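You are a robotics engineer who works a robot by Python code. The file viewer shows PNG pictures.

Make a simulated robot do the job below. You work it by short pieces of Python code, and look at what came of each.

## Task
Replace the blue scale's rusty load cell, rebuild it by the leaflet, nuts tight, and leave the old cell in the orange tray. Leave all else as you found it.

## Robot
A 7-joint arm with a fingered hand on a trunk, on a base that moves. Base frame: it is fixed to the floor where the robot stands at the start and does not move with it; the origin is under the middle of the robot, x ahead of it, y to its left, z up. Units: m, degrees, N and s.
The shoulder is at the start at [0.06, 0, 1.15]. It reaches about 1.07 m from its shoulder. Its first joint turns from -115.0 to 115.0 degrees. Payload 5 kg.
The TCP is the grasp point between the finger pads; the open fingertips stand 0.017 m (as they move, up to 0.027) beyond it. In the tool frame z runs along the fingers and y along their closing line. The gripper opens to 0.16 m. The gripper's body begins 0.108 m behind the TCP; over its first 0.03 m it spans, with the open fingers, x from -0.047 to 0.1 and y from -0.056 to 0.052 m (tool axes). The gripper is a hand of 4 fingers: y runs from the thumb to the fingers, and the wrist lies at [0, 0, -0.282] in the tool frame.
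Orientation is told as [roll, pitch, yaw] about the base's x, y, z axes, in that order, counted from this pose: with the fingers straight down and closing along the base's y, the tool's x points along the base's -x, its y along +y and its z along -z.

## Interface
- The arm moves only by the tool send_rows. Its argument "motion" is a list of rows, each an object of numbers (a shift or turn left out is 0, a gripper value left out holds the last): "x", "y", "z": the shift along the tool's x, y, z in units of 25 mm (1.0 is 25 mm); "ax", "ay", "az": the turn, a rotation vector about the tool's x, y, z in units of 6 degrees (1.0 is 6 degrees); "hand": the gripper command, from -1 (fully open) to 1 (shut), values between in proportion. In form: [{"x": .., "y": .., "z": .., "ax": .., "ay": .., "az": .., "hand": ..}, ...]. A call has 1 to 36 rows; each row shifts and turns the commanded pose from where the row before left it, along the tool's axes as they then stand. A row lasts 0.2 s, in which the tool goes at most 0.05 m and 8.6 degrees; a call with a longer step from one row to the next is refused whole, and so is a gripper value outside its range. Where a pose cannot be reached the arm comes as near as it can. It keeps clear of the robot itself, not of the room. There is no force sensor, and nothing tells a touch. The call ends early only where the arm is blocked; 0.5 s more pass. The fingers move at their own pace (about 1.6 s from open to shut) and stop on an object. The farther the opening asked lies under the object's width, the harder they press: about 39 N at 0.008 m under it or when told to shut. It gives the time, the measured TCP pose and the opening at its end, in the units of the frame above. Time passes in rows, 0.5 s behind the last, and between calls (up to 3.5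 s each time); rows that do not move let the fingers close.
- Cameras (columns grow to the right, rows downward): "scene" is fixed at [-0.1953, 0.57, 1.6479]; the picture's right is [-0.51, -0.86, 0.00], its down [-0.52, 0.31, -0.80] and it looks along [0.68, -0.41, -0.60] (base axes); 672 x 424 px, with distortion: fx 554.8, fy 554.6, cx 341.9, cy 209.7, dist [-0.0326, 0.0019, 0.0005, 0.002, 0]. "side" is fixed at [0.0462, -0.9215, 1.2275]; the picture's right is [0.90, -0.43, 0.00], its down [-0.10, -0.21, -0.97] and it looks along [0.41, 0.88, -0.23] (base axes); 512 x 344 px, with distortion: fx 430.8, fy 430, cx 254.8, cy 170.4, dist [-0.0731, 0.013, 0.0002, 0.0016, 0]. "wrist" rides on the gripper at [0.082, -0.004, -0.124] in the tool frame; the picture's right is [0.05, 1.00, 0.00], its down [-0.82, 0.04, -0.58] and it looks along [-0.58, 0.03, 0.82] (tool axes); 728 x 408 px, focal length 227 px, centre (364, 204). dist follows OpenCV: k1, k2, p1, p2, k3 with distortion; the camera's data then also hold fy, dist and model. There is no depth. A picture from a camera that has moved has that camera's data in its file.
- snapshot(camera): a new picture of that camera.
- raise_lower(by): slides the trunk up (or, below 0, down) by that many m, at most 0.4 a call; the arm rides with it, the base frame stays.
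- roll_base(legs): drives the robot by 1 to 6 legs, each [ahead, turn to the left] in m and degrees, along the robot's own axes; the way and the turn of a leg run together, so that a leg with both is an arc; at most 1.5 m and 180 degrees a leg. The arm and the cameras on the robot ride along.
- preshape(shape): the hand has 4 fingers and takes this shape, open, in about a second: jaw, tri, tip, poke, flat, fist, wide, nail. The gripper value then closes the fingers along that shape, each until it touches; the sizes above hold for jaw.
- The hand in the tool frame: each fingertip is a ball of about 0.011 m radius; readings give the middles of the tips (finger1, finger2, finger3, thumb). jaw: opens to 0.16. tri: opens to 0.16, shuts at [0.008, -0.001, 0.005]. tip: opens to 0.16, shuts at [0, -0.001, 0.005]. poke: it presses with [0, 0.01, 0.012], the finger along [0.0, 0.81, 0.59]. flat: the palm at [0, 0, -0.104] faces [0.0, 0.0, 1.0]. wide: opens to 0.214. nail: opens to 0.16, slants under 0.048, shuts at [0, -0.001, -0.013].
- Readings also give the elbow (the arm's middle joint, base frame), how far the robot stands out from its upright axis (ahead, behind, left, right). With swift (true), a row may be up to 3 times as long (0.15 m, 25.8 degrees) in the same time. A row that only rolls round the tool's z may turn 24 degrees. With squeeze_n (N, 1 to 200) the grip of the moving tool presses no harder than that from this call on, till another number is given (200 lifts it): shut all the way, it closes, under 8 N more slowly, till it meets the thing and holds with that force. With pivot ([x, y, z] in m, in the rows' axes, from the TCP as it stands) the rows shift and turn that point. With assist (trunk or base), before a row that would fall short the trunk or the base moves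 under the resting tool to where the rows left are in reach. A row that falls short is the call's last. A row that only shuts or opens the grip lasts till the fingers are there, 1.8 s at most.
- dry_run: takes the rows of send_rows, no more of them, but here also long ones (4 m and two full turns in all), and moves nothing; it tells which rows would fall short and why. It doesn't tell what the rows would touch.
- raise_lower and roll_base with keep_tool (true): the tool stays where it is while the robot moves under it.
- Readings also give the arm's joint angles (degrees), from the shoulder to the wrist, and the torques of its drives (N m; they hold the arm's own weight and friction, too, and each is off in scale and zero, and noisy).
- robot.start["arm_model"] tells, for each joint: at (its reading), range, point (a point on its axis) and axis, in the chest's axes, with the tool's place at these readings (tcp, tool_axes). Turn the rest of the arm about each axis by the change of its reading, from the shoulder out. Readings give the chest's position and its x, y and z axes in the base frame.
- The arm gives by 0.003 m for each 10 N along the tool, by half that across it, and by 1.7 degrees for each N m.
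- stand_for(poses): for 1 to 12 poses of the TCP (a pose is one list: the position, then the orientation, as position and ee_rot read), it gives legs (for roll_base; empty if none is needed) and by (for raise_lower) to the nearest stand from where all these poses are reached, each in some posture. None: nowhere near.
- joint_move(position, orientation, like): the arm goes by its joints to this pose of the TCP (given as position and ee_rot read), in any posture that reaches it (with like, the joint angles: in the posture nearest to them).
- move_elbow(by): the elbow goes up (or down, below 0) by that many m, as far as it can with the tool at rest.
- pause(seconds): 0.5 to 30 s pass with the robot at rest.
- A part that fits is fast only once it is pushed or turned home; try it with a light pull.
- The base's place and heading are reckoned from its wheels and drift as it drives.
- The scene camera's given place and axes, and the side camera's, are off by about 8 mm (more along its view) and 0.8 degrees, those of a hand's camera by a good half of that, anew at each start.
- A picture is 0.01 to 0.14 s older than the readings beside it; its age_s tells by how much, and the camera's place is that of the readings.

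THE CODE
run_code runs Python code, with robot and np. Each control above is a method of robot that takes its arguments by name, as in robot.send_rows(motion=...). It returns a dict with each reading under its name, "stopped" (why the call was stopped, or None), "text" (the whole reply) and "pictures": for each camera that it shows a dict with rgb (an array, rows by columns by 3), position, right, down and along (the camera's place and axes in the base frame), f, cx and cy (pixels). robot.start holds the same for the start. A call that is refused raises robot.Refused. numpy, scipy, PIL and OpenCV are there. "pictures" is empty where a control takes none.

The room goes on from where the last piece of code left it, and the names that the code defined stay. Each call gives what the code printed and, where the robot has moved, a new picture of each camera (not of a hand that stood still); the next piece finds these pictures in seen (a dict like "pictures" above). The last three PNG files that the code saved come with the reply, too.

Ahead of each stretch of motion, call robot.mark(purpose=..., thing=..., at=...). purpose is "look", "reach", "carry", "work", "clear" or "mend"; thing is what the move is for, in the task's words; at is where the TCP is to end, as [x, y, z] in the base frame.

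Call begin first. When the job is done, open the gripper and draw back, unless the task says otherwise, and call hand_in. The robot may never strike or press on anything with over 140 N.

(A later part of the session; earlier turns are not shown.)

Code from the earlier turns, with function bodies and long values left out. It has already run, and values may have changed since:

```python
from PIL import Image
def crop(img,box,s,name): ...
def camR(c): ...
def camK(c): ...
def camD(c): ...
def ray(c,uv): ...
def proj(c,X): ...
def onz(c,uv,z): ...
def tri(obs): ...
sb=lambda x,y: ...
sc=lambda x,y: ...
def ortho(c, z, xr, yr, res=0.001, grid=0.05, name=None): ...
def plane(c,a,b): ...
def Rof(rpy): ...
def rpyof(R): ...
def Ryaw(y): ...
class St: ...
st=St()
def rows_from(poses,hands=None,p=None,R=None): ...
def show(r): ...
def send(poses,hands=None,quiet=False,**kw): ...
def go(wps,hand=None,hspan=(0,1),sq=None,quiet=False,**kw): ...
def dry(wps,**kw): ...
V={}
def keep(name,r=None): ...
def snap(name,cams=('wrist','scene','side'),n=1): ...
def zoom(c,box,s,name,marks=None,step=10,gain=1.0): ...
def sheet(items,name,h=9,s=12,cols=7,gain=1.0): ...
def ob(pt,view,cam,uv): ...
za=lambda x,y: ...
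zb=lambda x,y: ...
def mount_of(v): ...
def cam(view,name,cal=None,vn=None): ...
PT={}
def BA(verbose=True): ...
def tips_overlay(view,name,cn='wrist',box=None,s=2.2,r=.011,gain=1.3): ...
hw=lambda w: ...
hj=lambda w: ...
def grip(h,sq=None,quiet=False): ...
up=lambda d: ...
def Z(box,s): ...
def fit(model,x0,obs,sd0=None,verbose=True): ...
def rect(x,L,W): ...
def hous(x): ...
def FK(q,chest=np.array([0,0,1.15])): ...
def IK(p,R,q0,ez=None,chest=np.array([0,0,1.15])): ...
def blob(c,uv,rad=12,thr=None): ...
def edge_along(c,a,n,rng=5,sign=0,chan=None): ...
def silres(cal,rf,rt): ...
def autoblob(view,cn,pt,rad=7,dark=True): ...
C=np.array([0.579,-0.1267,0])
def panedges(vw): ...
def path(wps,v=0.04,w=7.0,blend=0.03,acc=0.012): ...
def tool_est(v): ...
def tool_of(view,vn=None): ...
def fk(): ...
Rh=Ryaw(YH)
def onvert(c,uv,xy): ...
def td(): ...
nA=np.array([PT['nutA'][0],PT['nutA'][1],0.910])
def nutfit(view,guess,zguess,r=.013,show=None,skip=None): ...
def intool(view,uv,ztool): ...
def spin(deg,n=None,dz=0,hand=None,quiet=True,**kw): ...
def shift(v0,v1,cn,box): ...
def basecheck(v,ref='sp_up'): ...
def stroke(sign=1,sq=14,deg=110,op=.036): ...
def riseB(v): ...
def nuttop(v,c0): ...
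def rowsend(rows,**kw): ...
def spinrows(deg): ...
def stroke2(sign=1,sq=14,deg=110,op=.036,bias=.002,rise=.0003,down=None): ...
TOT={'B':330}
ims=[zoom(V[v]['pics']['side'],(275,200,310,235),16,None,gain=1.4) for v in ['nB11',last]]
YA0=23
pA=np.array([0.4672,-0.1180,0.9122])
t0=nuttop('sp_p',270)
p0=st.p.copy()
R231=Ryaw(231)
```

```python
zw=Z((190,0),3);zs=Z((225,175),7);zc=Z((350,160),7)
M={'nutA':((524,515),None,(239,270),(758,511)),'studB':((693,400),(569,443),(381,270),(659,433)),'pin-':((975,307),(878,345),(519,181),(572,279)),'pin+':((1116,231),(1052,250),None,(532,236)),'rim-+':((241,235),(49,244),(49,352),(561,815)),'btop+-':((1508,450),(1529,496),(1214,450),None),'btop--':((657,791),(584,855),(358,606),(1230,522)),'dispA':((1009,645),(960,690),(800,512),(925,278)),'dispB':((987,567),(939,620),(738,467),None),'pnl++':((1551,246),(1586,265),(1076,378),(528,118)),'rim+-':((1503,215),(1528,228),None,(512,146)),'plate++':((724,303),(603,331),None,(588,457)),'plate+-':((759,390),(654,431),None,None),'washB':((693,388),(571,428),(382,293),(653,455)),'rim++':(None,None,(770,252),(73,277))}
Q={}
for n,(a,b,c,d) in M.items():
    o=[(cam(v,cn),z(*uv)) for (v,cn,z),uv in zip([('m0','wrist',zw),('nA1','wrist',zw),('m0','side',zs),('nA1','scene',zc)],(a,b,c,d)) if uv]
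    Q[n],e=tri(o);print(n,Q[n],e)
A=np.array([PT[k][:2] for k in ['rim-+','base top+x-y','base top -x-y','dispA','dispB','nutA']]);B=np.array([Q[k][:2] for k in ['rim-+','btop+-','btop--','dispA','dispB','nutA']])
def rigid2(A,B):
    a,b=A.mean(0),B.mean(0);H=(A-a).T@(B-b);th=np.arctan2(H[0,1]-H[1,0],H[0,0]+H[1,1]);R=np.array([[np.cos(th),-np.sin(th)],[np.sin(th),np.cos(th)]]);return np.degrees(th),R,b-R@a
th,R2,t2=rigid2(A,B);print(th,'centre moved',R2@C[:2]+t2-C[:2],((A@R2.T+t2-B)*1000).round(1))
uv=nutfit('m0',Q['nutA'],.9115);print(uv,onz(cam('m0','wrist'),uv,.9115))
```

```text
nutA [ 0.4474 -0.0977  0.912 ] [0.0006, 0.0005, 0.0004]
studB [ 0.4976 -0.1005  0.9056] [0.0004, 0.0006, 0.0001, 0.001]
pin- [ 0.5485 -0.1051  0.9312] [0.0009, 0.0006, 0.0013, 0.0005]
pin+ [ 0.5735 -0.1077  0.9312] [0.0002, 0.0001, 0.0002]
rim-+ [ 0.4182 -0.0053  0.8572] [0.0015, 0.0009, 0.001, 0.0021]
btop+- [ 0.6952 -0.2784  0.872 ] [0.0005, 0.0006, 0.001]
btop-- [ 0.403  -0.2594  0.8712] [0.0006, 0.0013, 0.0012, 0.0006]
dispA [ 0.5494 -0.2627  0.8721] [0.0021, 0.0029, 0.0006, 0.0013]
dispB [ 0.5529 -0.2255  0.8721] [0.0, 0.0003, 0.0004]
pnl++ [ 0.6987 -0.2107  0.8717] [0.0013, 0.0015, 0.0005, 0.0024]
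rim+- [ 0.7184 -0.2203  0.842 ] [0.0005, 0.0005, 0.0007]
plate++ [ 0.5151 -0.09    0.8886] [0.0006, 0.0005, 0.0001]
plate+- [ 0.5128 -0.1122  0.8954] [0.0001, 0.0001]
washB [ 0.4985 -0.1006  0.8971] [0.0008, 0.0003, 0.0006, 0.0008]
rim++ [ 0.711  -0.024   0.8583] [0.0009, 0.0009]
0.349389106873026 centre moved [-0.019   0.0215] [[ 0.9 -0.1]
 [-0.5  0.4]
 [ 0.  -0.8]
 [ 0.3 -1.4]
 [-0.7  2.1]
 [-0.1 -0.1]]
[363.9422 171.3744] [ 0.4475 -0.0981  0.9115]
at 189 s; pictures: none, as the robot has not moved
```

```python
R221=Ryaw(221);pa=np.array([0.4475,-0.0980,0.9125]);O2=np.array([-.0004,-.0012,-.001])
go([(pa-O2+up(.015),R221,.012),(pa-O2,R221,.008)]);fk()
grip(1,sq=30,quiet=True);fk();td();snap('m1')
robot.mark(purpose='mend',thing='blue scale',at=[0.4665,-0.119,0.912])
tgt=np.array([0.4664,-0.1187,0.9125]);d=tgt-pa;d/=np.linalg.norm(d)
go([(tgt-O2+d*.002,R221,.004)]);fk();td();snap('m2');
try: basecheck('m2')
except Exception as e: print('no match')
uv=nutfit('m2',tool_of('m2')[0],.912);print(uv,onz(cam('m2','wrist'),uv,.912))
```

```text
t 190.0 pos [0.4477, -0.0974, 0.9117] rot [0.1, -0.1, -138.9] w 0.0384 stopped None
  err mm [-0.2 -0.6 -1.8] q [-48.0, 46.2, -74.2, 129.9, 42.6, 62.5, -33.1] tq [0.93, -13.36, -13.28, -3.56, 0.09, -0.42, -0.16]
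  est [ 0.4476 -0.0972  0.9116] est-cmd [-0.3 -0.4 -1.9] [-0.17  0.07  0.08]
  est [ 0.4471 -0.097   0.9112] est-cmd [-0.8 -0.2 -2.3] [-0.2  -0.08 -0.04]
  f2 [0.0002 0.0208 0.0048] thumb [ 0.0002 -0.0206  0.0021] gap 0.0188 idle [ 0.1117 -0.0055]
t 193.7 pos [0.4634, -0.1142, 0.9102] rot [-0.5, -0.1, -139.1] w 0.021 stopped None
  err mm [-4.7485  4.777  -3.3   ] q [-43.0, 47.7, -72.4, 125.9, 41.5, 65.1, -34.5] tq [2.49, -14.44, -19.49, -8.41, 1.55, -4.15, -0.01]
  est [ 0.4633 -0.1142  0.9101] est-cmd [-4.8  4.8 -3.4] [ 0.41  0.48 -0.14]
  f2 [0.0001 0.0144 0.0041] thumb [-0.0005 -0.0265  0.0041] gap 0.0183 idle [0.0937 0.004 ]
  base shift px side (array([-4.01, -1.1 ]), 0.972) (array([-5.4 , -1.66]), 0.986) scene (array([-0.56,  3.67]), 0.881)
[356.2752 201.1857] [ 0.4598 -0.1108  0.912 ]
at 194 s; pictures: scene, wrist, side
```

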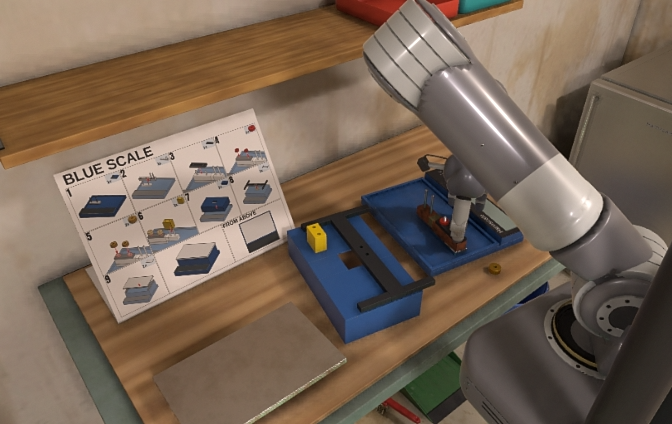

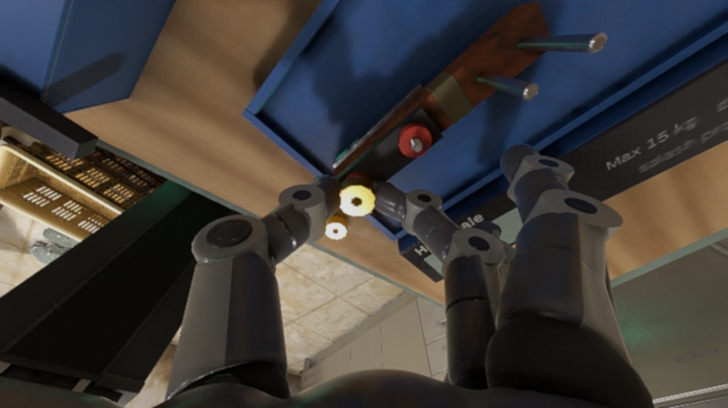

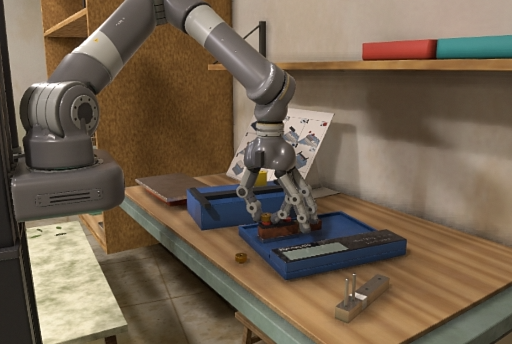

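```python
dd=np.array([0.4664-0.4598,-0.1187+0.1108,0])
go([(st.p+dd,R221,.004)],quiet=True);fk();snap('m3');uv=nutfit('m3',tool_of('m3')[0]-d*.005,.912);X=onz(cam('m3','wrist'),uv,.912);print(X)
pA=np.array([X[0],X[1],0.9135])+np.array([.0004,.0008,0])
go([(pA,R221,.005)]);fk();td();snap('m4');uv=nutfit('m4',X,.912);print(uv,onz(cam('m4','wrist'),uv,.912),intool('m4',uv,tool_of('m4')[0][2]-.912));basecheck('m4')
```

```text
est [ 0.4705 -0.1223  0.9109] est-cmd [-4.2  4.5 -2.6] [ 0.39  0.48 -0.08]
[ 0.4653 -0.119   0.912 ]
t 195.7 pos [0.4665, -0.1209, 0.9107] rot [0.2, 0.0, -139.2] w 0.0198 stopped None
  err mm [ 0.8057 -2.6847 -2.8   ] q [-43.0, 47.5, -72.6, 125.9, 42.0, 64.1, -34.4] tq [-0.31, -14.31, -12.54, -3.44, -0.13, 1.0, -0.04]
  est [ 0.467  -0.1207  0.9111] est-cmd [ 1.3 -2.4 -2.4] [-0.16 -0.15 -0.2 ]
  f2 [0.0001 0.0179 0.0051] thumb [-0.0001 -0.0229  0.0032] gap 0.0182 idle [0.0937 0.004 ]
[361.345  200.9782] [ 0.4653 -0.1197  0.912 ] [-0.0007 -0.0019 -0.0009]
  base shift px side (array([ 1.93, -0.24]), 0.974) (array([-0.88, -1.23]), 0.984) scene (array([1.18, 0.55]), 0.957)
at 196 s; pictures: scene, wrist, side
```

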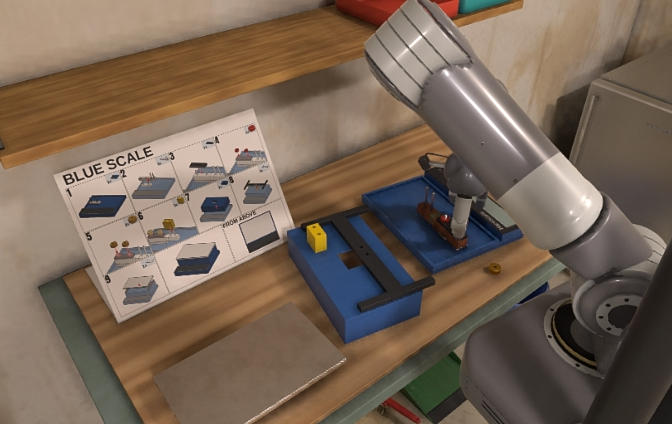

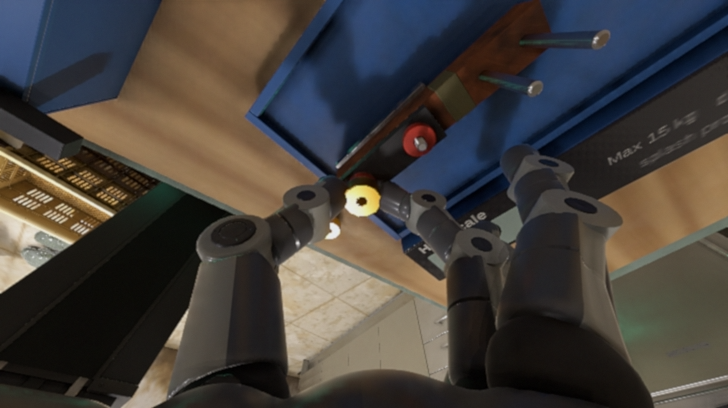

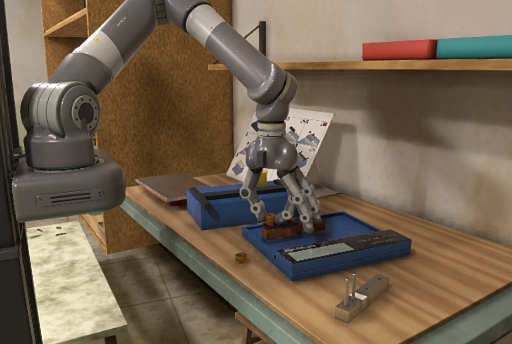

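```python
robot.mark(purpose='work',thing='outer brass nut',at=[0.4656,-0.1195,0.913])
def gap(): T=np.array(st.last['fingertips']);return T[1,1]-T[3,1]-.0226
rowsend([dict(hand=hj(.036))]+spinrows(-98)+[dict(hand=1.0)]+spinrows(110),squeeze_n=16);TOT['A']+=110;fk();snap('nA2');prev=nuttop('nA2',270);print(prev,gap())
for i in range(3,11):
    if gap()<.012: print('lost');break
    rowsend([dict(hand=hj(.036)),dict(z=-.0003/.025)]+spinrows(-110)+[dict(hand=1.0)]+spinrows(110),squeeze_n=14);TOT['A']+=110
    fk();snap('nA%d'%i);t=nuttop('nA%d'%i,270);uv=nutfit('nA%d'%i,st.p,st.p[2]-.001);print(i,TOT['A'],'top %.2f'%t,'step %.2f'%((prev-t)/.45),'gap %.4f'%gap(),uv.round(1),st.last['clock']);prev=t
    if abs(uv[0]-363)>4 or abs(uv[1]-200.5)>4: print('off');break
last='nA%d'%i;basecheck(last,'m4')
```

```text
est [ 0.4659 -0.1203  0.9114] est-cmd [ 0.2 -2.  -2.1] [-0.11 -0.24  0.58]
212.30023923516273 0.020300000000000002
  est [ 0.4663 -0.1198  0.9129] est-cmd [ 0.6 -1.6 -0.9] [-0.12 -0.02  0.43]
3 428 top 212.24 step 0.13 gap 0.0210 [364.  199.5] 206.4
  est [ 0.466  -0.121   0.9115] est-cmd [ 0.3 -2.8 -2.6] [-0.   -0.29 -0.07]
4 538 top 212.10 step 0.31 gap 0.0179 [363.3 199.5] 212.1
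  est [ 0.4653 -0.1189  0.9124] est-cmd [-0.4 -0.6 -2. ] [-0.04 -0.09  0.42]
5 648 top 211.98 step 0.28 gap 0.0198 [364.2 200.5] 217.6
  est [ 0.4645 -0.12    0.913 ] est-cmd [-1.2 -1.8 -1.7] [-0.17 -0.02  0.66]
6 758 top 211.82 step 0.34 gap 0.0198 [364.5 199.1] 223.1
  est [ 0.4659 -0.12    0.9133] est-cmd [ 0.2 -1.8 -1.7] [-0.16 -0.22  0.08]
7 868 top 211.63 step 0.42 gap 0.0198 [363.9 200.4] 228.6
  est [ 0.4659 -0.1198  0.9137] est-cmd [ 0.2 -1.6 -1.6] [-0.02 -0.28  0.29]
8 978 top 211.59 step 0.10 gap 0.0202 [363.4 199.6] 233.6
  est [ 0.4659 -0.1196  0.9136] est-cmd [ 0.2 -1.4 -2. ] [-0.13 -0.41  0.14]
9 1088 top 211.44 step 0.34 gap 0.0218 [363.9 200.5] 238.7
  est [ 0.4655 -0.1199  0.9135] est-cmd [-0.2 -1.7 -2.4] [0.1  0.02 0.3 ]
10 1198 top 211.37 step 0.15 gap 0.0185 [364.1 200.2] 244.2
  base shift px side (array([0.1 , 0.16]), 0.987) (array([ 0.  , -0.01]), 0.999) scene (array([-0.04, -0.01]), 0.994)
at 244 s; pictures: scene, wrist, side
```

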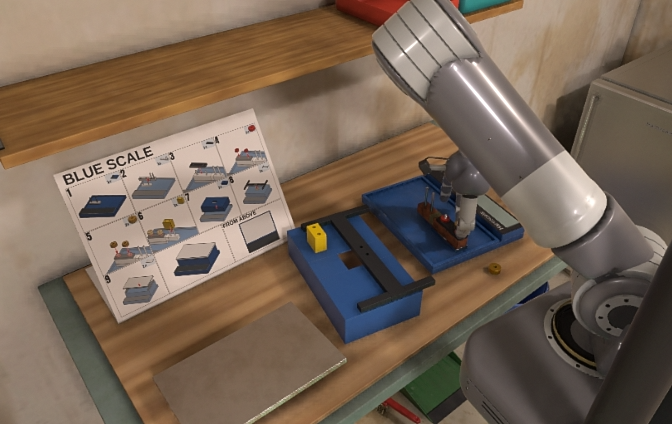

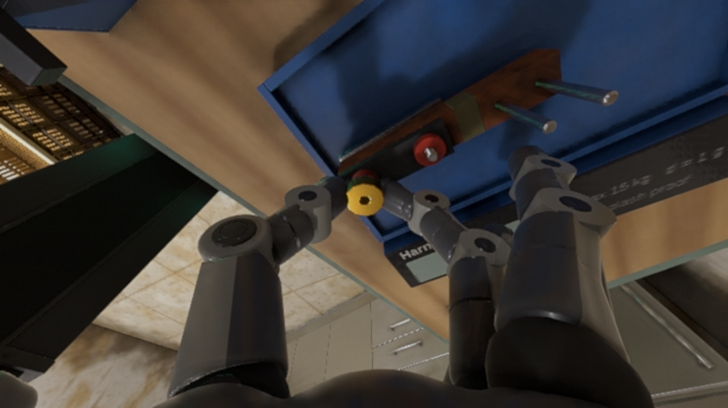

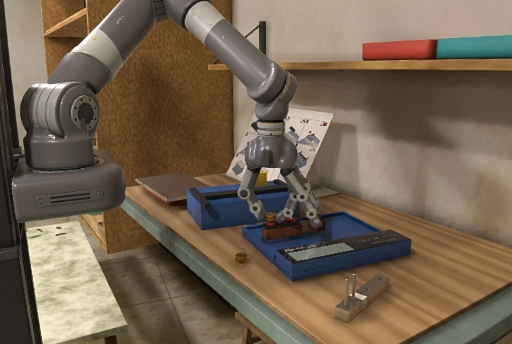

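```python
for i in range(11,19):
    if gap()<.012: print('lost');break
    if i<15: rowsend([dict(hand=hj(.036)),dict(z=-.0003/.025)]+spinrows(-110)+[dict(hand=1.0)]+spinrows(110),squeeze_n=14)
    else: stroke2(bias=.003,down=-.0003 if i==15 else None)
    TOT['A']+=110
    fk();snap('nA%d'%i);t=nuttop('nA%d'%i,270);uv=nutfit('nA%d'%i,st.p,st.p[2]-.002);print(i,TOT['A'],'top %.2f'%t,'step %.2f'%((prev-t)/.45),'gap %.4f'%gap(),uv.round(1),st.last['clock'])
    if abs(uv[0]-363)>4 or abs(uv[1]-200.5)>4: print('off');break
    if (prev-t)/.45>1.0: print('free');break
    prev=t
last='nA%d'%i;basecheck(last,'m4')
ims=[zoom(V[v]['pics']['side'],(255,200,300,235),16,None,gain=1.4) for v in ['nA10',last]];Image.fromarray(np.hstack(ims)).save('b.png')
```

```text
est [ 0.4664 -0.12    0.9143] est-cmd [ 0.7 -1.8 -1.9] [-0.14 -0.03  0.53]
11 1308 top 211.26 step 0.23 gap 0.0194 [363.7 200.3] 249.7
  est [ 0.4647 -0.1202  0.9152] est-cmd [-1.  -2.  -1.3] [-0.2  -0.12  0.52]
12 1418 top 211.14 step 0.27 gap 0.0200 [364.4 199.5] 255.3
  est [ 0.4654 -0.1198  0.9149] est-cmd [-0.3 -1.6 -1.9] [-0.07 -0.08  0.51]
13 1528 top 211.03 step 0.25 gap 0.0200 [363.8 200.1] 260.8
  est [ 0.466  -0.1203  0.9162] est-cmd [ 0.3 -2.1 -0.9] [-0.13 -0.15  0.45]
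14 1638 top 210.56 step 1.03 gap 0.0204 [363.8 199.7] 266.2
free
  base shift px side (array([0.07, 0.12]), 0.989) (array([-0.05, -0.01]), 0.999) scene (array([-0.05, -0.05]), 0.993)
at 266 s; pictures: scene, wrist, side, b.png
```

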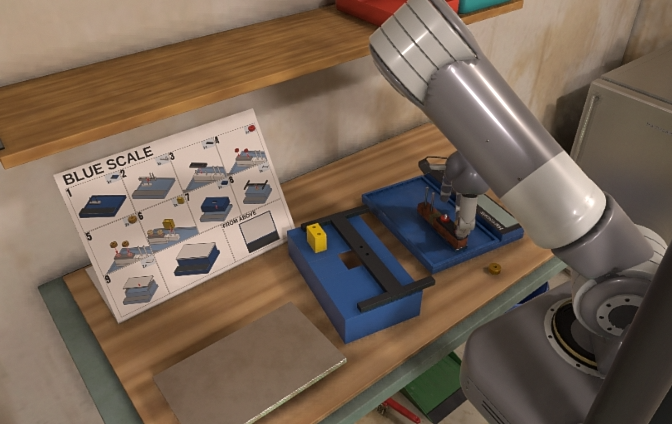

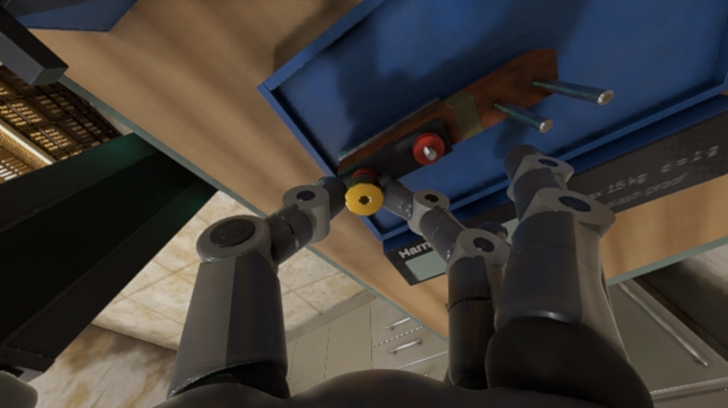

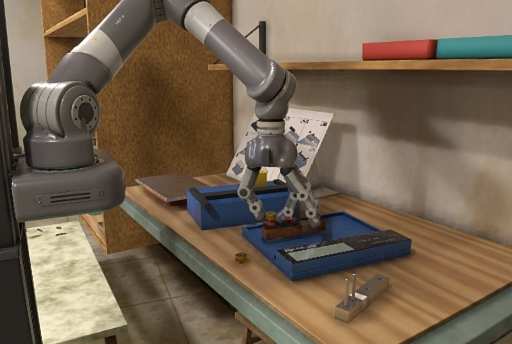

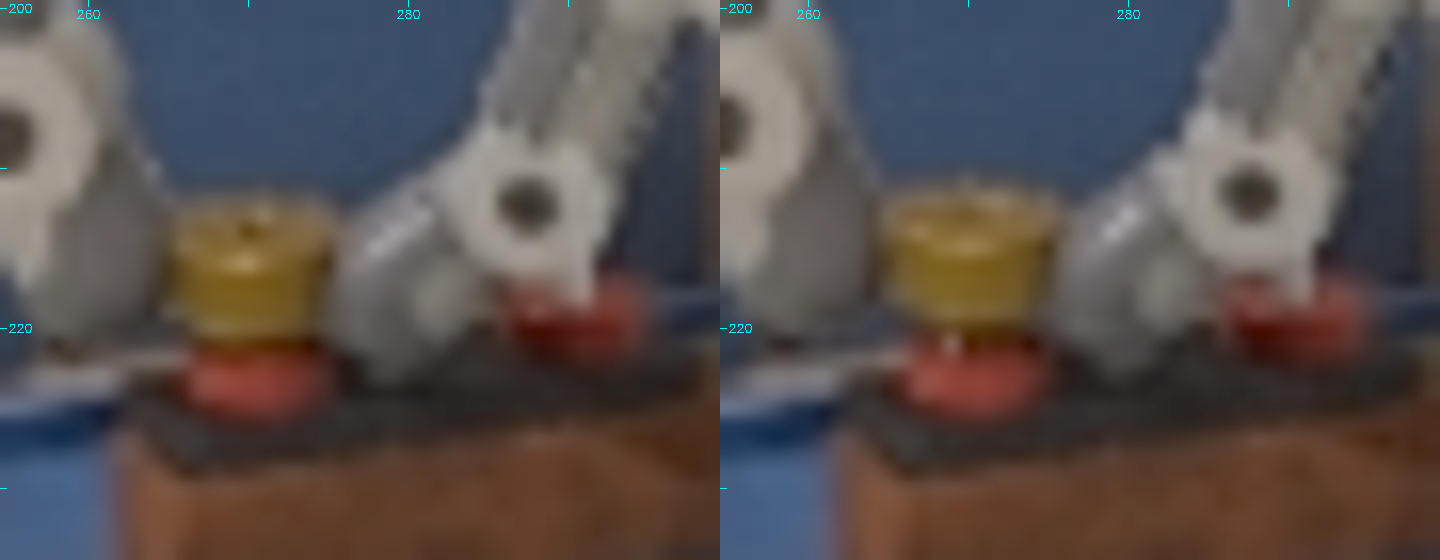

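```python
p0=st.p.copy();go([(p0+up(.005),st.R,.003)]);fk();snap('nA_u');print(nuttop('nA_u',270))
```

```text
t 267.0 pos [0.4668, -0.1188, 0.9211] rot [0.2, 0.0, -127.0] w 0.0207 stopped None
  err mm [ 1.1057 -0.5847 -1.    ] q [-43.5, 45.9, -73.1, 125.8, 39.9, 64.0, -45.2] tq [1.03, -13.76, -12.95, -3.98, 0.1, -0.1, -0.07]
  est [ 0.4667 -0.1192  0.9211] est-cmd [ 1. -1. -1.] [-0.14 -0.13  0.04]
208.0653526932001
at 267 s; pictures: scene, wrist, side
```

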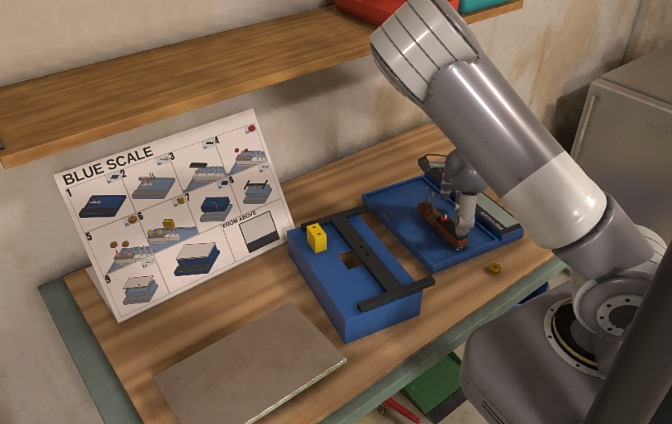

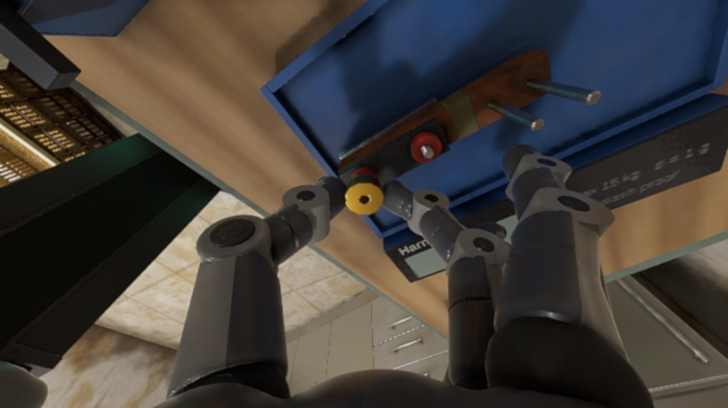

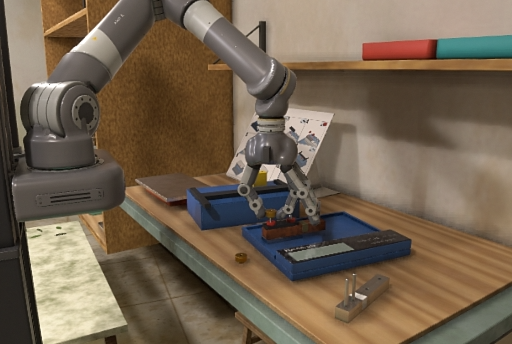

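```python
pNA=np.array([0.385,-0.080,0.8535])
robot.mark(purpose='carry',thing='outer brass nut',at=pNA.tolist())
p0=st.p.copy()
go([(p0+up(.01),st.R,.008),(p0+up(.04),Ryaw(222),.025),(pNA+up(.095),Ryaw(186),.03),(pNA+up(.04),Rh,.025),(pNA+up(.006),Rh,.015),(pNA,Rh,.004)],blend=.02);fk();snap('nA_p1')
robot.mark(purpose='clear',thing='outer brass nut',at=(pNA+up(.06)).tolist())
grip(hj(.038),quiet=True);snap('nA_p2')
robot.mark(purpose='reach',thing='outer red washer',at=[0.466,-0.119,0.895])
go([(pNA+up(.06),Rh,.025),((0.44,-0.11,0.975),Ryaw(178),.03),((0.466,-0.119,0.965),Ryaw(178),.02)],blend=.025);fk();snap('w0')
r=robot.preshape(shape='nail');st.last=r;st.hand=-1;print(r['fingertips'],r['gripper_width'])
zoom(V['w0']['pics']['wrist'],(250,0,490,260),5,'a.png',gain=1.5);zoom(V['w0']['pics']['side'],(225,190,345,275),10,'b.png',gain=1.4);
```

```text
t 270.3 pos [0.3845, -0.0803, 0.8515] rot [0.1, -0.3, 175.9] w 0.0207 stopped None
  err mm [-0.5 -0.3 -2. ] q [-53.5, 63.2, -76.7, 140.8, 61.4, 72.2, -7.9] tq [0.72, -13.77, -14.26, -1.47, 0.03, -0.35, -0.1]
  est [ 0.3848 -0.0811  0.8518] est-cmd [-0.2 -1.1 -1.7] [-0.07  0.28  0.01]
t 274.0 pos [0.4675, -0.1196, 0.9626] rot [0.1, -0.2, 177.9] w 0.0375 stopped None
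  err mm [ 1.5 -0.6 -2.4] q [-49.3, 56.1, -87.2, 124.3, 38.4, 82.5, -0.6] tq [0.75, -13.73, -16.45, -3.89, 0.15, -0.34, -0.15]
  est [ 0.4673 -0.1198  0.9633] est-cmd [ 1.3 -0.8 -1.7] [-0.07  0.13 -0.1 ]
[[0.0305, 0.1251, -0.0155], [0.0002, 0.0891, 0.0076], [-0.0301, 0.1244, -0.0143], [0.0004, -0.0877, 0.0057]] 0.1599
at 275 s; pictures: scene, wrist, side, a.png, b.png
```

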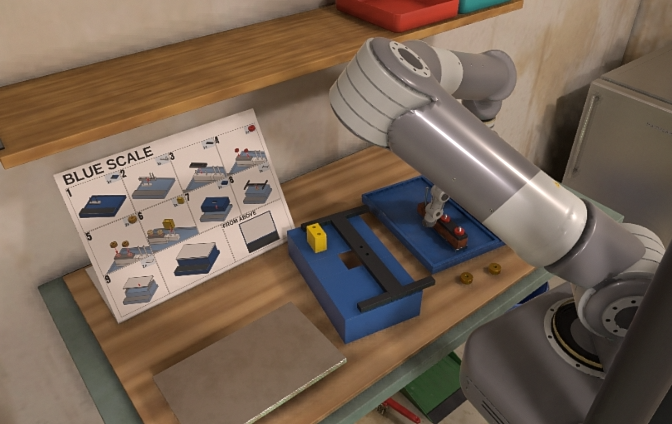

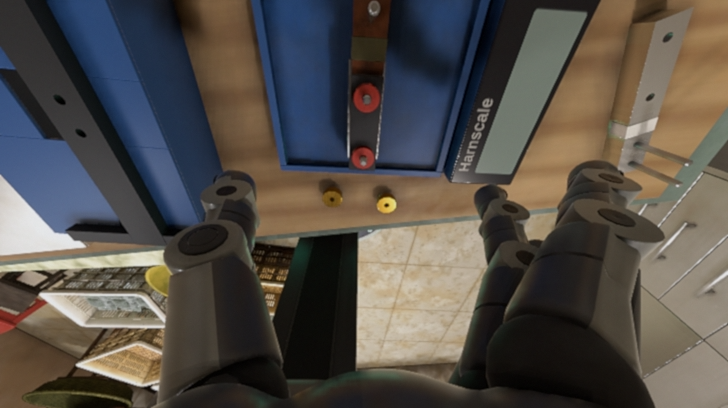

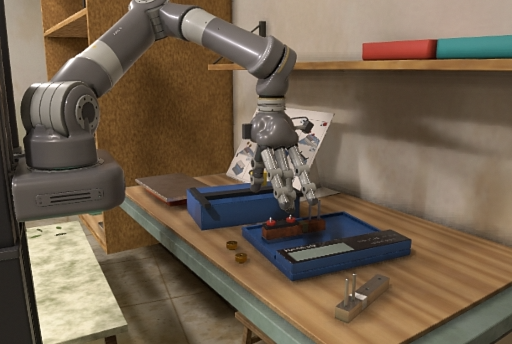

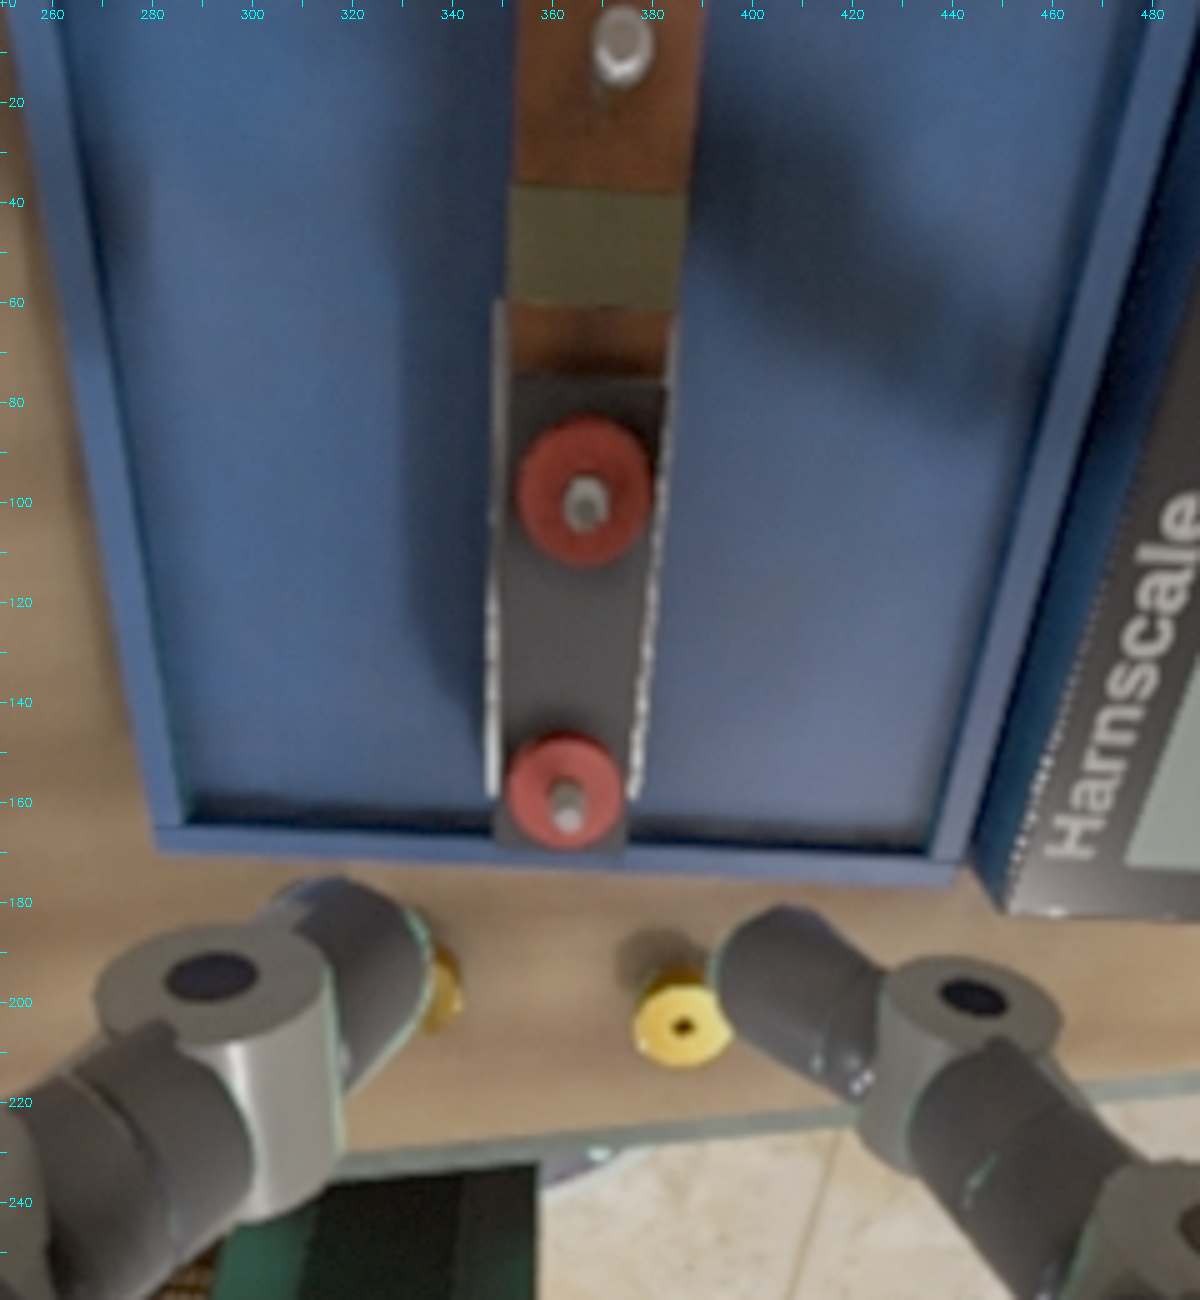

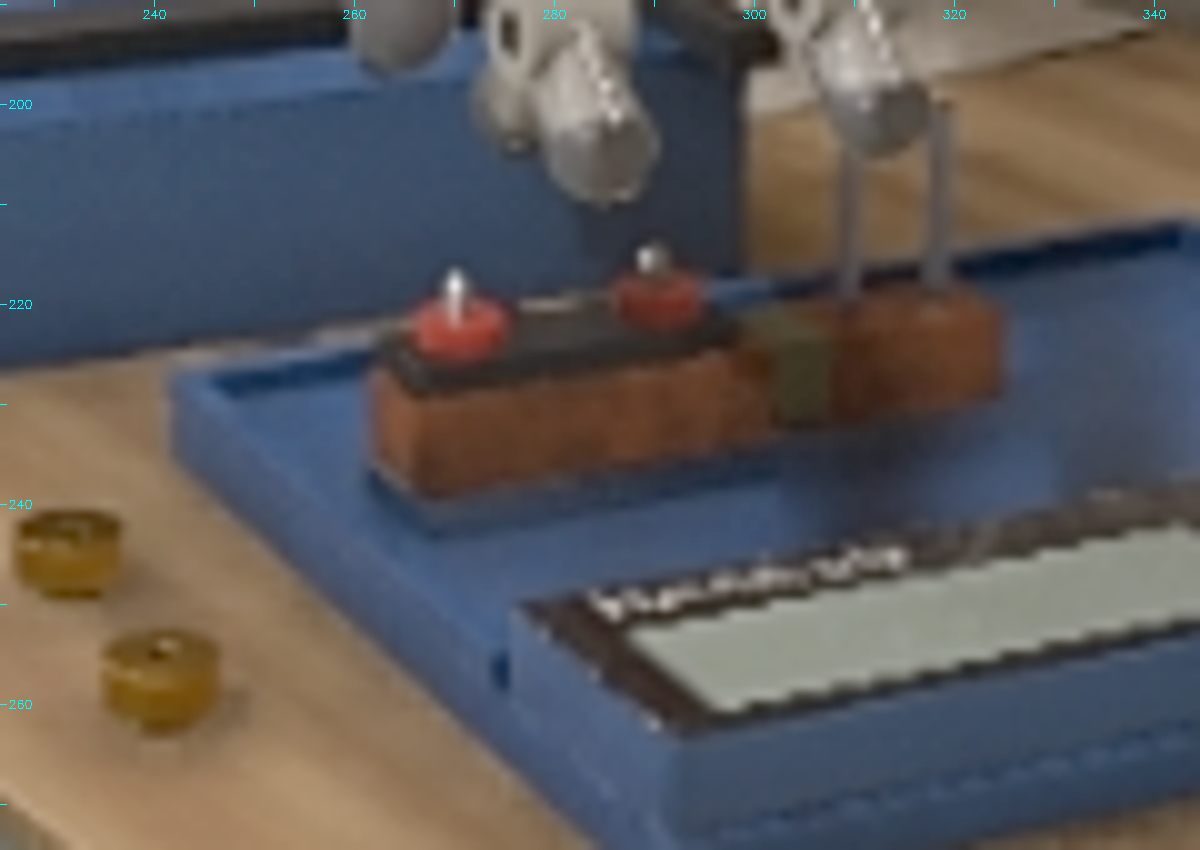

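```python
zw=Z((250,0),5);zs=Z((225,190),10);w=cam('w0','wrist');s_=cam('w0','side')
for n,a,b in [('studA',(568,818),(456,274)),('studB',(586,511),(653,249)),('washA',(565,795),(459,314)),('washB',(584,492),(657,287)),('nutB',(683,1027),(159,650)),('pin-',(622,38),(849,110))]: print(n,*tri([(w,zw(*a)),(s_,zs(*b))]))
for n,a,z in [('studA',(568,818),.9056),('studB',(586,511),.9056),('washA',(565,795),.897),('washB',(584,492),.897),('pin-',(622,38),.9315),('pl++',(511,376),.8887),('pl+-',(667,384),.8887),('pl-+',(494,850),.8887),('pl--',(624,855),.8887),('wl',(517,490),.897),('wr',(652,495),.897)]: print(n,onz(w,zw(*a),z))
Rw=Ryaw(178.3);pw=np.array([0.4655,-0.1192,0.925])
go([(pw,Rw,.012)],hand=hj(.034),hspan=(0,.5));grip(hj(.034),quiet=True);fk();td();snap('w1')
tips_overlay('w1','a.png',box=(260,120,470,270),s=7,gain=1.5);tips_overlay('w1','b.png','side',box=(240,180,330,245),s=14,gain=1.4);
```

```text
studA [ 0.4659 -0.1191  0.9067] [0.0009, 0.0009]
studB [ 0.5155 -0.1211  0.9059] [0.0008, 0.0008]
washA [ 0.4664 -0.1188  0.8973] [0.0004, 0.0004]
washB [ 0.5166 -0.121   0.8966] [0.0007, 0.0007]
nutB [ 0.3785 -0.1511  0.8459] [0.0007, 0.0007]
pin- [ 0.5663 -0.123   0.933 ] [0.001, 0.001]
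studA [ 0.4662 -0.1196  0.9056]
studB [ 0.5162 -0.1215  0.9056]
washA [ 0.4667 -0.1191  0.897 ]
washB [ 0.5172 -0.1213  0.897 ]
pin- [ 0.5673 -0.1236  0.9315]
pl++ [ 0.532  -0.1099  0.8887]
pl+- [ 0.5313 -0.1339  0.8887]
pl-+ [ 0.4514 -0.1055  0.8887]
pl-- [ 0.4507 -0.1308  0.8887]
wl [ 0.5173 -0.1109  0.897 ]
wr [ 0.517  -0.1319  0.897 ]
t 276.2 pos [0.4646, -0.1198, 0.9235] rot [-0.1, -0.2, 178.3] w 0.0948 stopped None
  err mm [-0.9 -0.6 -1.5] q [-47.0, 58.7, -82.3, 125.6, 44.8, 78.8, -2.4] tq [0.5, -14.55, -16.36, -3.52, 0.03, -0.4, -0.1]
  est [ 0.4651 -0.1204  0.9238] est-cmd [-0.4 -1.2 -1.2] [ 0.04  0.15 -0.03]
  f2 [ 0.0003  0.0285 -0.0109] thumb [ 0.0004 -0.0319 -0.0138] gap 0.0378 idle [ 0.1251 -0.0155]
at 277 s; pictures: scene, wrist, side, a.png, b.png
```

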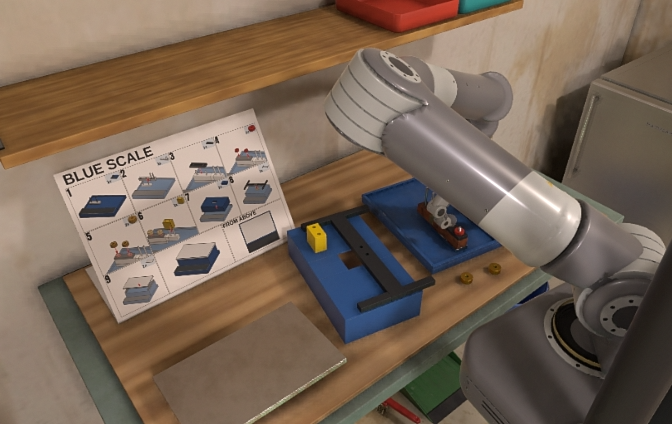

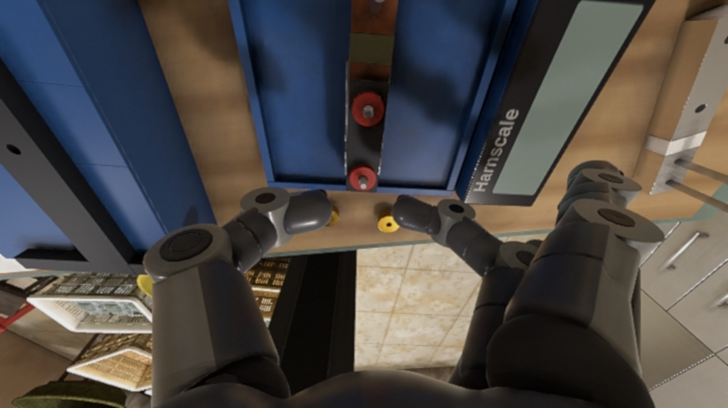

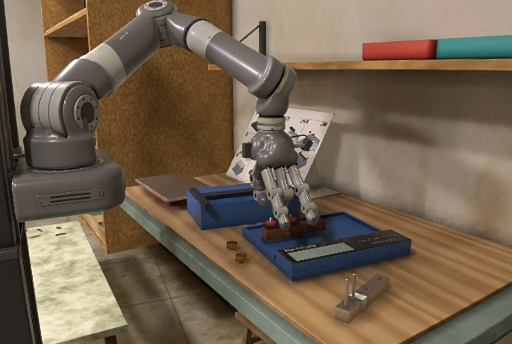

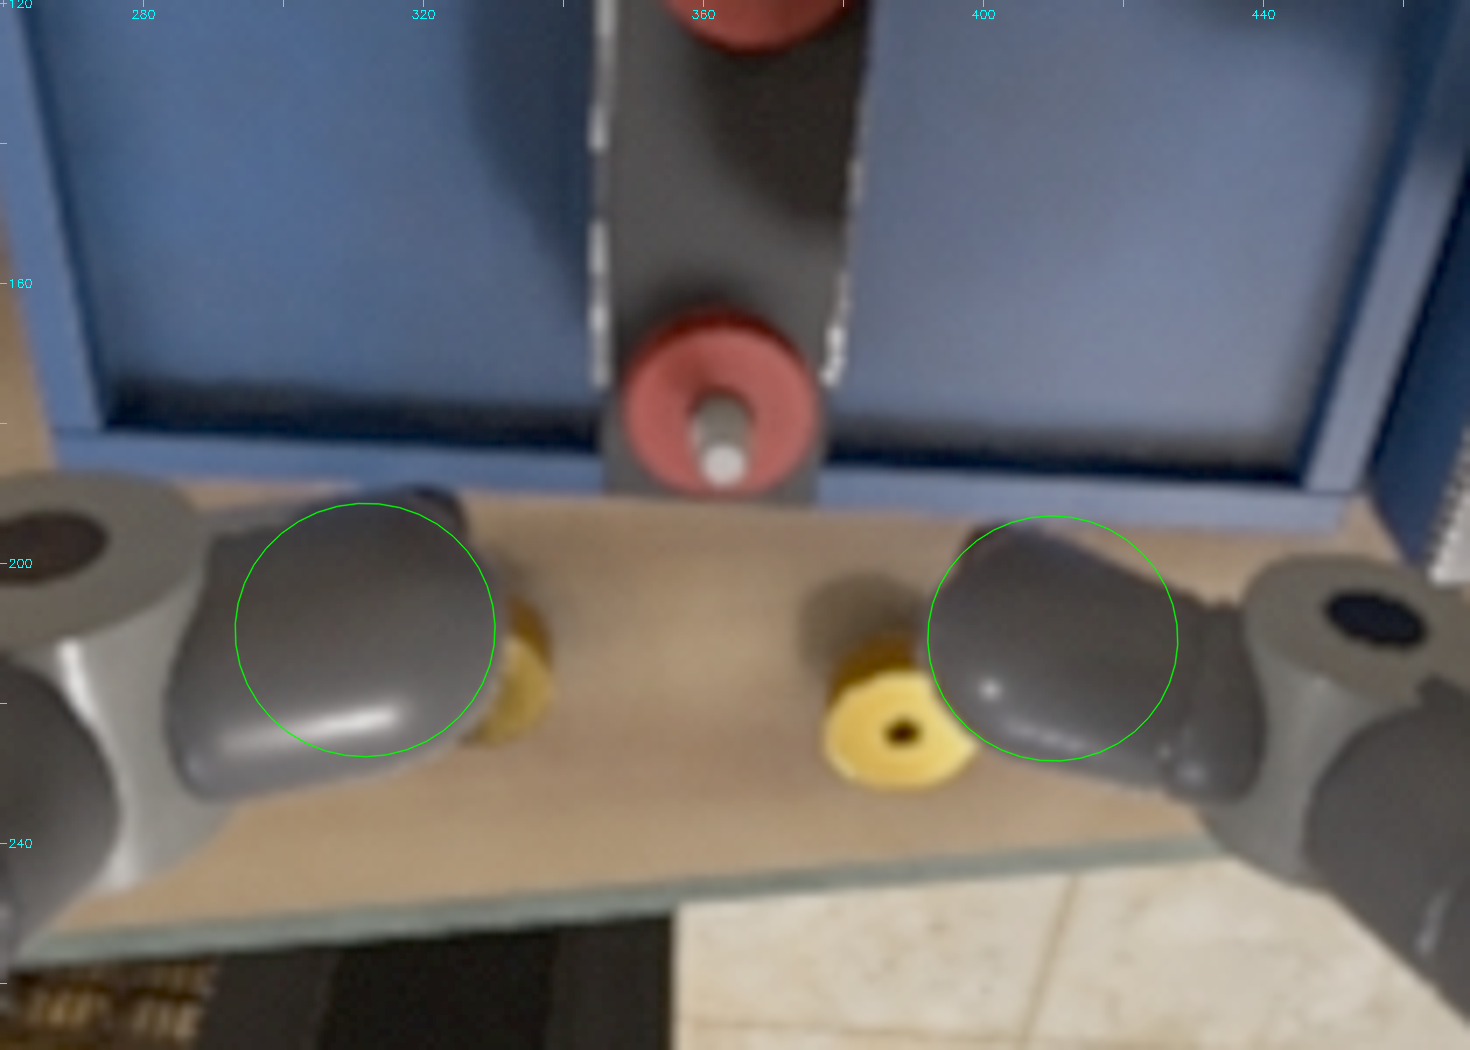

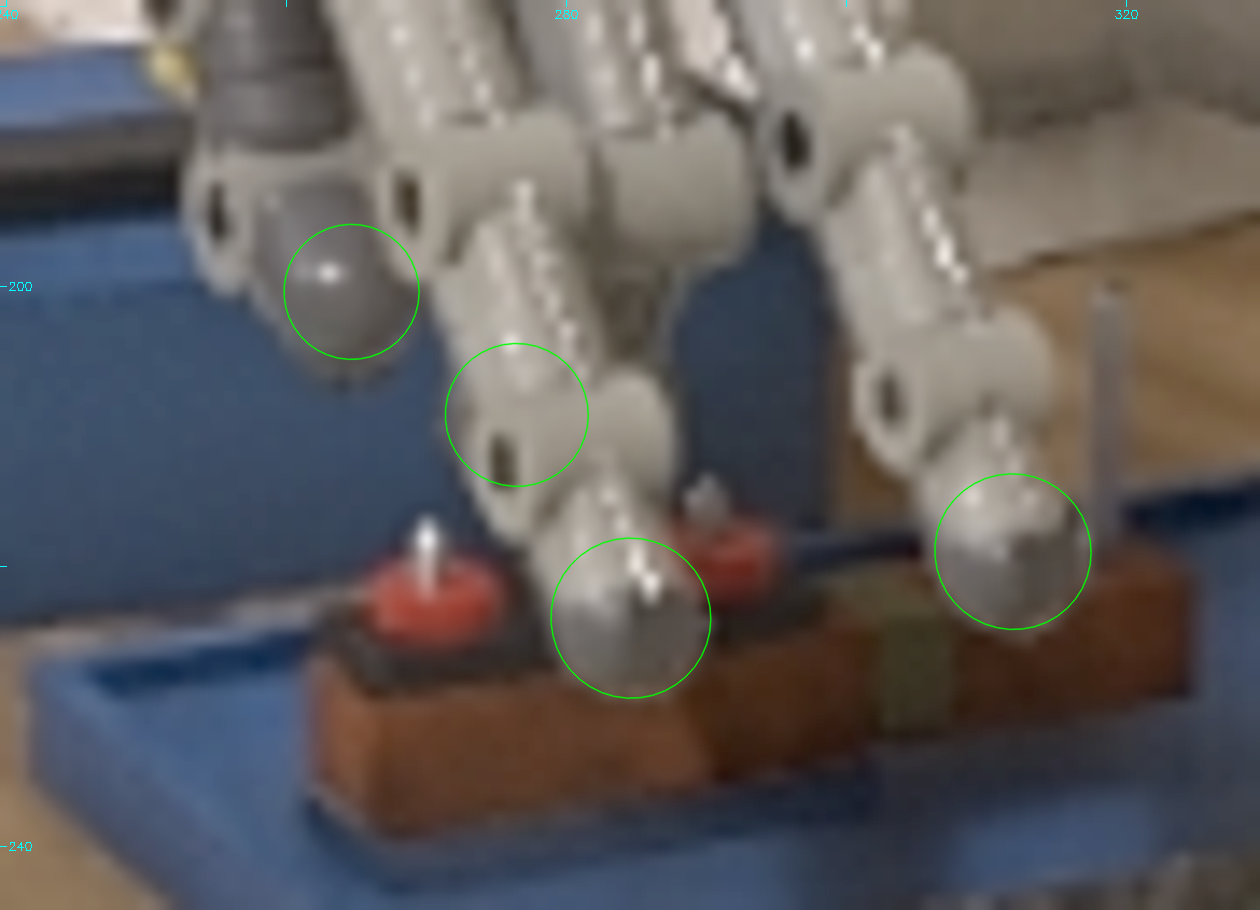

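```python
z7=Z((260,120),7)
for n,a in [('thumb nail',(445,487)),('thumb nail in',(468,520)),('finger nail',(975,527))]: print(n,[intool('w1',z7(*a),z) for z in (0,.002,.004)])
w=cam('w1','wrist');print(onz(w,z7(722,463),.9062),onz(w,z7(721,406),.897))
pw=np.array([0.4668,-0.1182,0.8938])
go([(pw+up(.006),Rw,.008),(pw,Rw,.003)]);fk();snap('w2')
grip(1,sq=5);fk();td();snap('w3')
a=zoom(V['w2']['pics']['wrist'],(300,160,430,240),7,None,gain=1.5);b=zoom(V['w3']['pics']['wrist'],(300,160,430,240),7,None,gain=1.5);Image.fromarray(np.hstack([a,b])).save('a.png');zoom(V['w3']['pics']['side'],(240,190,330,245),14,'b.png',gain=1.4);
```

```text
thumb nail [array([ 0.0067, -0.0268,  0.    ]), array([ 0.0055, -0.0271,  0.002 ]), array([ 0.0042, -0.0275,  0.004 ])]
thumb nail in [array([ 0.0032, -0.0248,  0.    ]), array([ 0.0019, -0.0251,  0.002 ]), array([ 0.0006, -0.0254,  0.004 ])]
finger nail [array([0.0048, 0.0225, 0.    ]), array([0.0035, 0.0229, 0.002 ]), array([0.0023, 0.0234, 0.004 ])]
[ 0.4655 -0.1193  0.9062] [ 0.4671 -0.1192  0.897 ]
t 279.1 pos [0.4679, -0.1199, 0.8916] rot [-0.1, -0.2, 178.3] w 0.0341 stopped None
  err mm [ 1.1 -1.7 -2.2] q [-45.4, 61.8, -78.7, 125.9, 50.1, 77.1, -3.7] tq [0.44, -15.02, -16.65, -2.56, 0.04, -0.38, -0.1]
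  est [ 0.4677 -0.12    0.892 ] est-cmd [ 0.9 -1.8 -1.8] [0.02 0.14 0.03]
t 281.0 pos [0.4677, -0.1205, 0.8917] rot [-0.1, -0.1, 178.2] w 0.0125 stopped None
  err mm [ 0.9 -2.3 -2.1] q [-45.4, 61.7, -78.8, 125.9, 50.0, 77.2, -3.7] tq [-0.05, -15.64, -14.47, -2.75, 0.11, 0.62, -0.07]
  tips [[0.0294, 0.1128, -0.0049], [0.0001, 0.016, -0.0121], [-0.0302, 0.1125, -0.0057], [0.0003, -0.0197, -0.0135]]
  est [ 0.4676 -0.1204  0.8925] est-cmd [ 0.8 -2.2 -1.3] [ 0.05  0.07 -0.05]
  f2 [ 0.0001  0.016  -0.0121] thumb [ 0.0003 -0.0197 -0.0135] gap 0.0131 idle [ 0.1128 -0.0049]
at 281 s; pictures: scene, wrist, side, a.png, b.png
```

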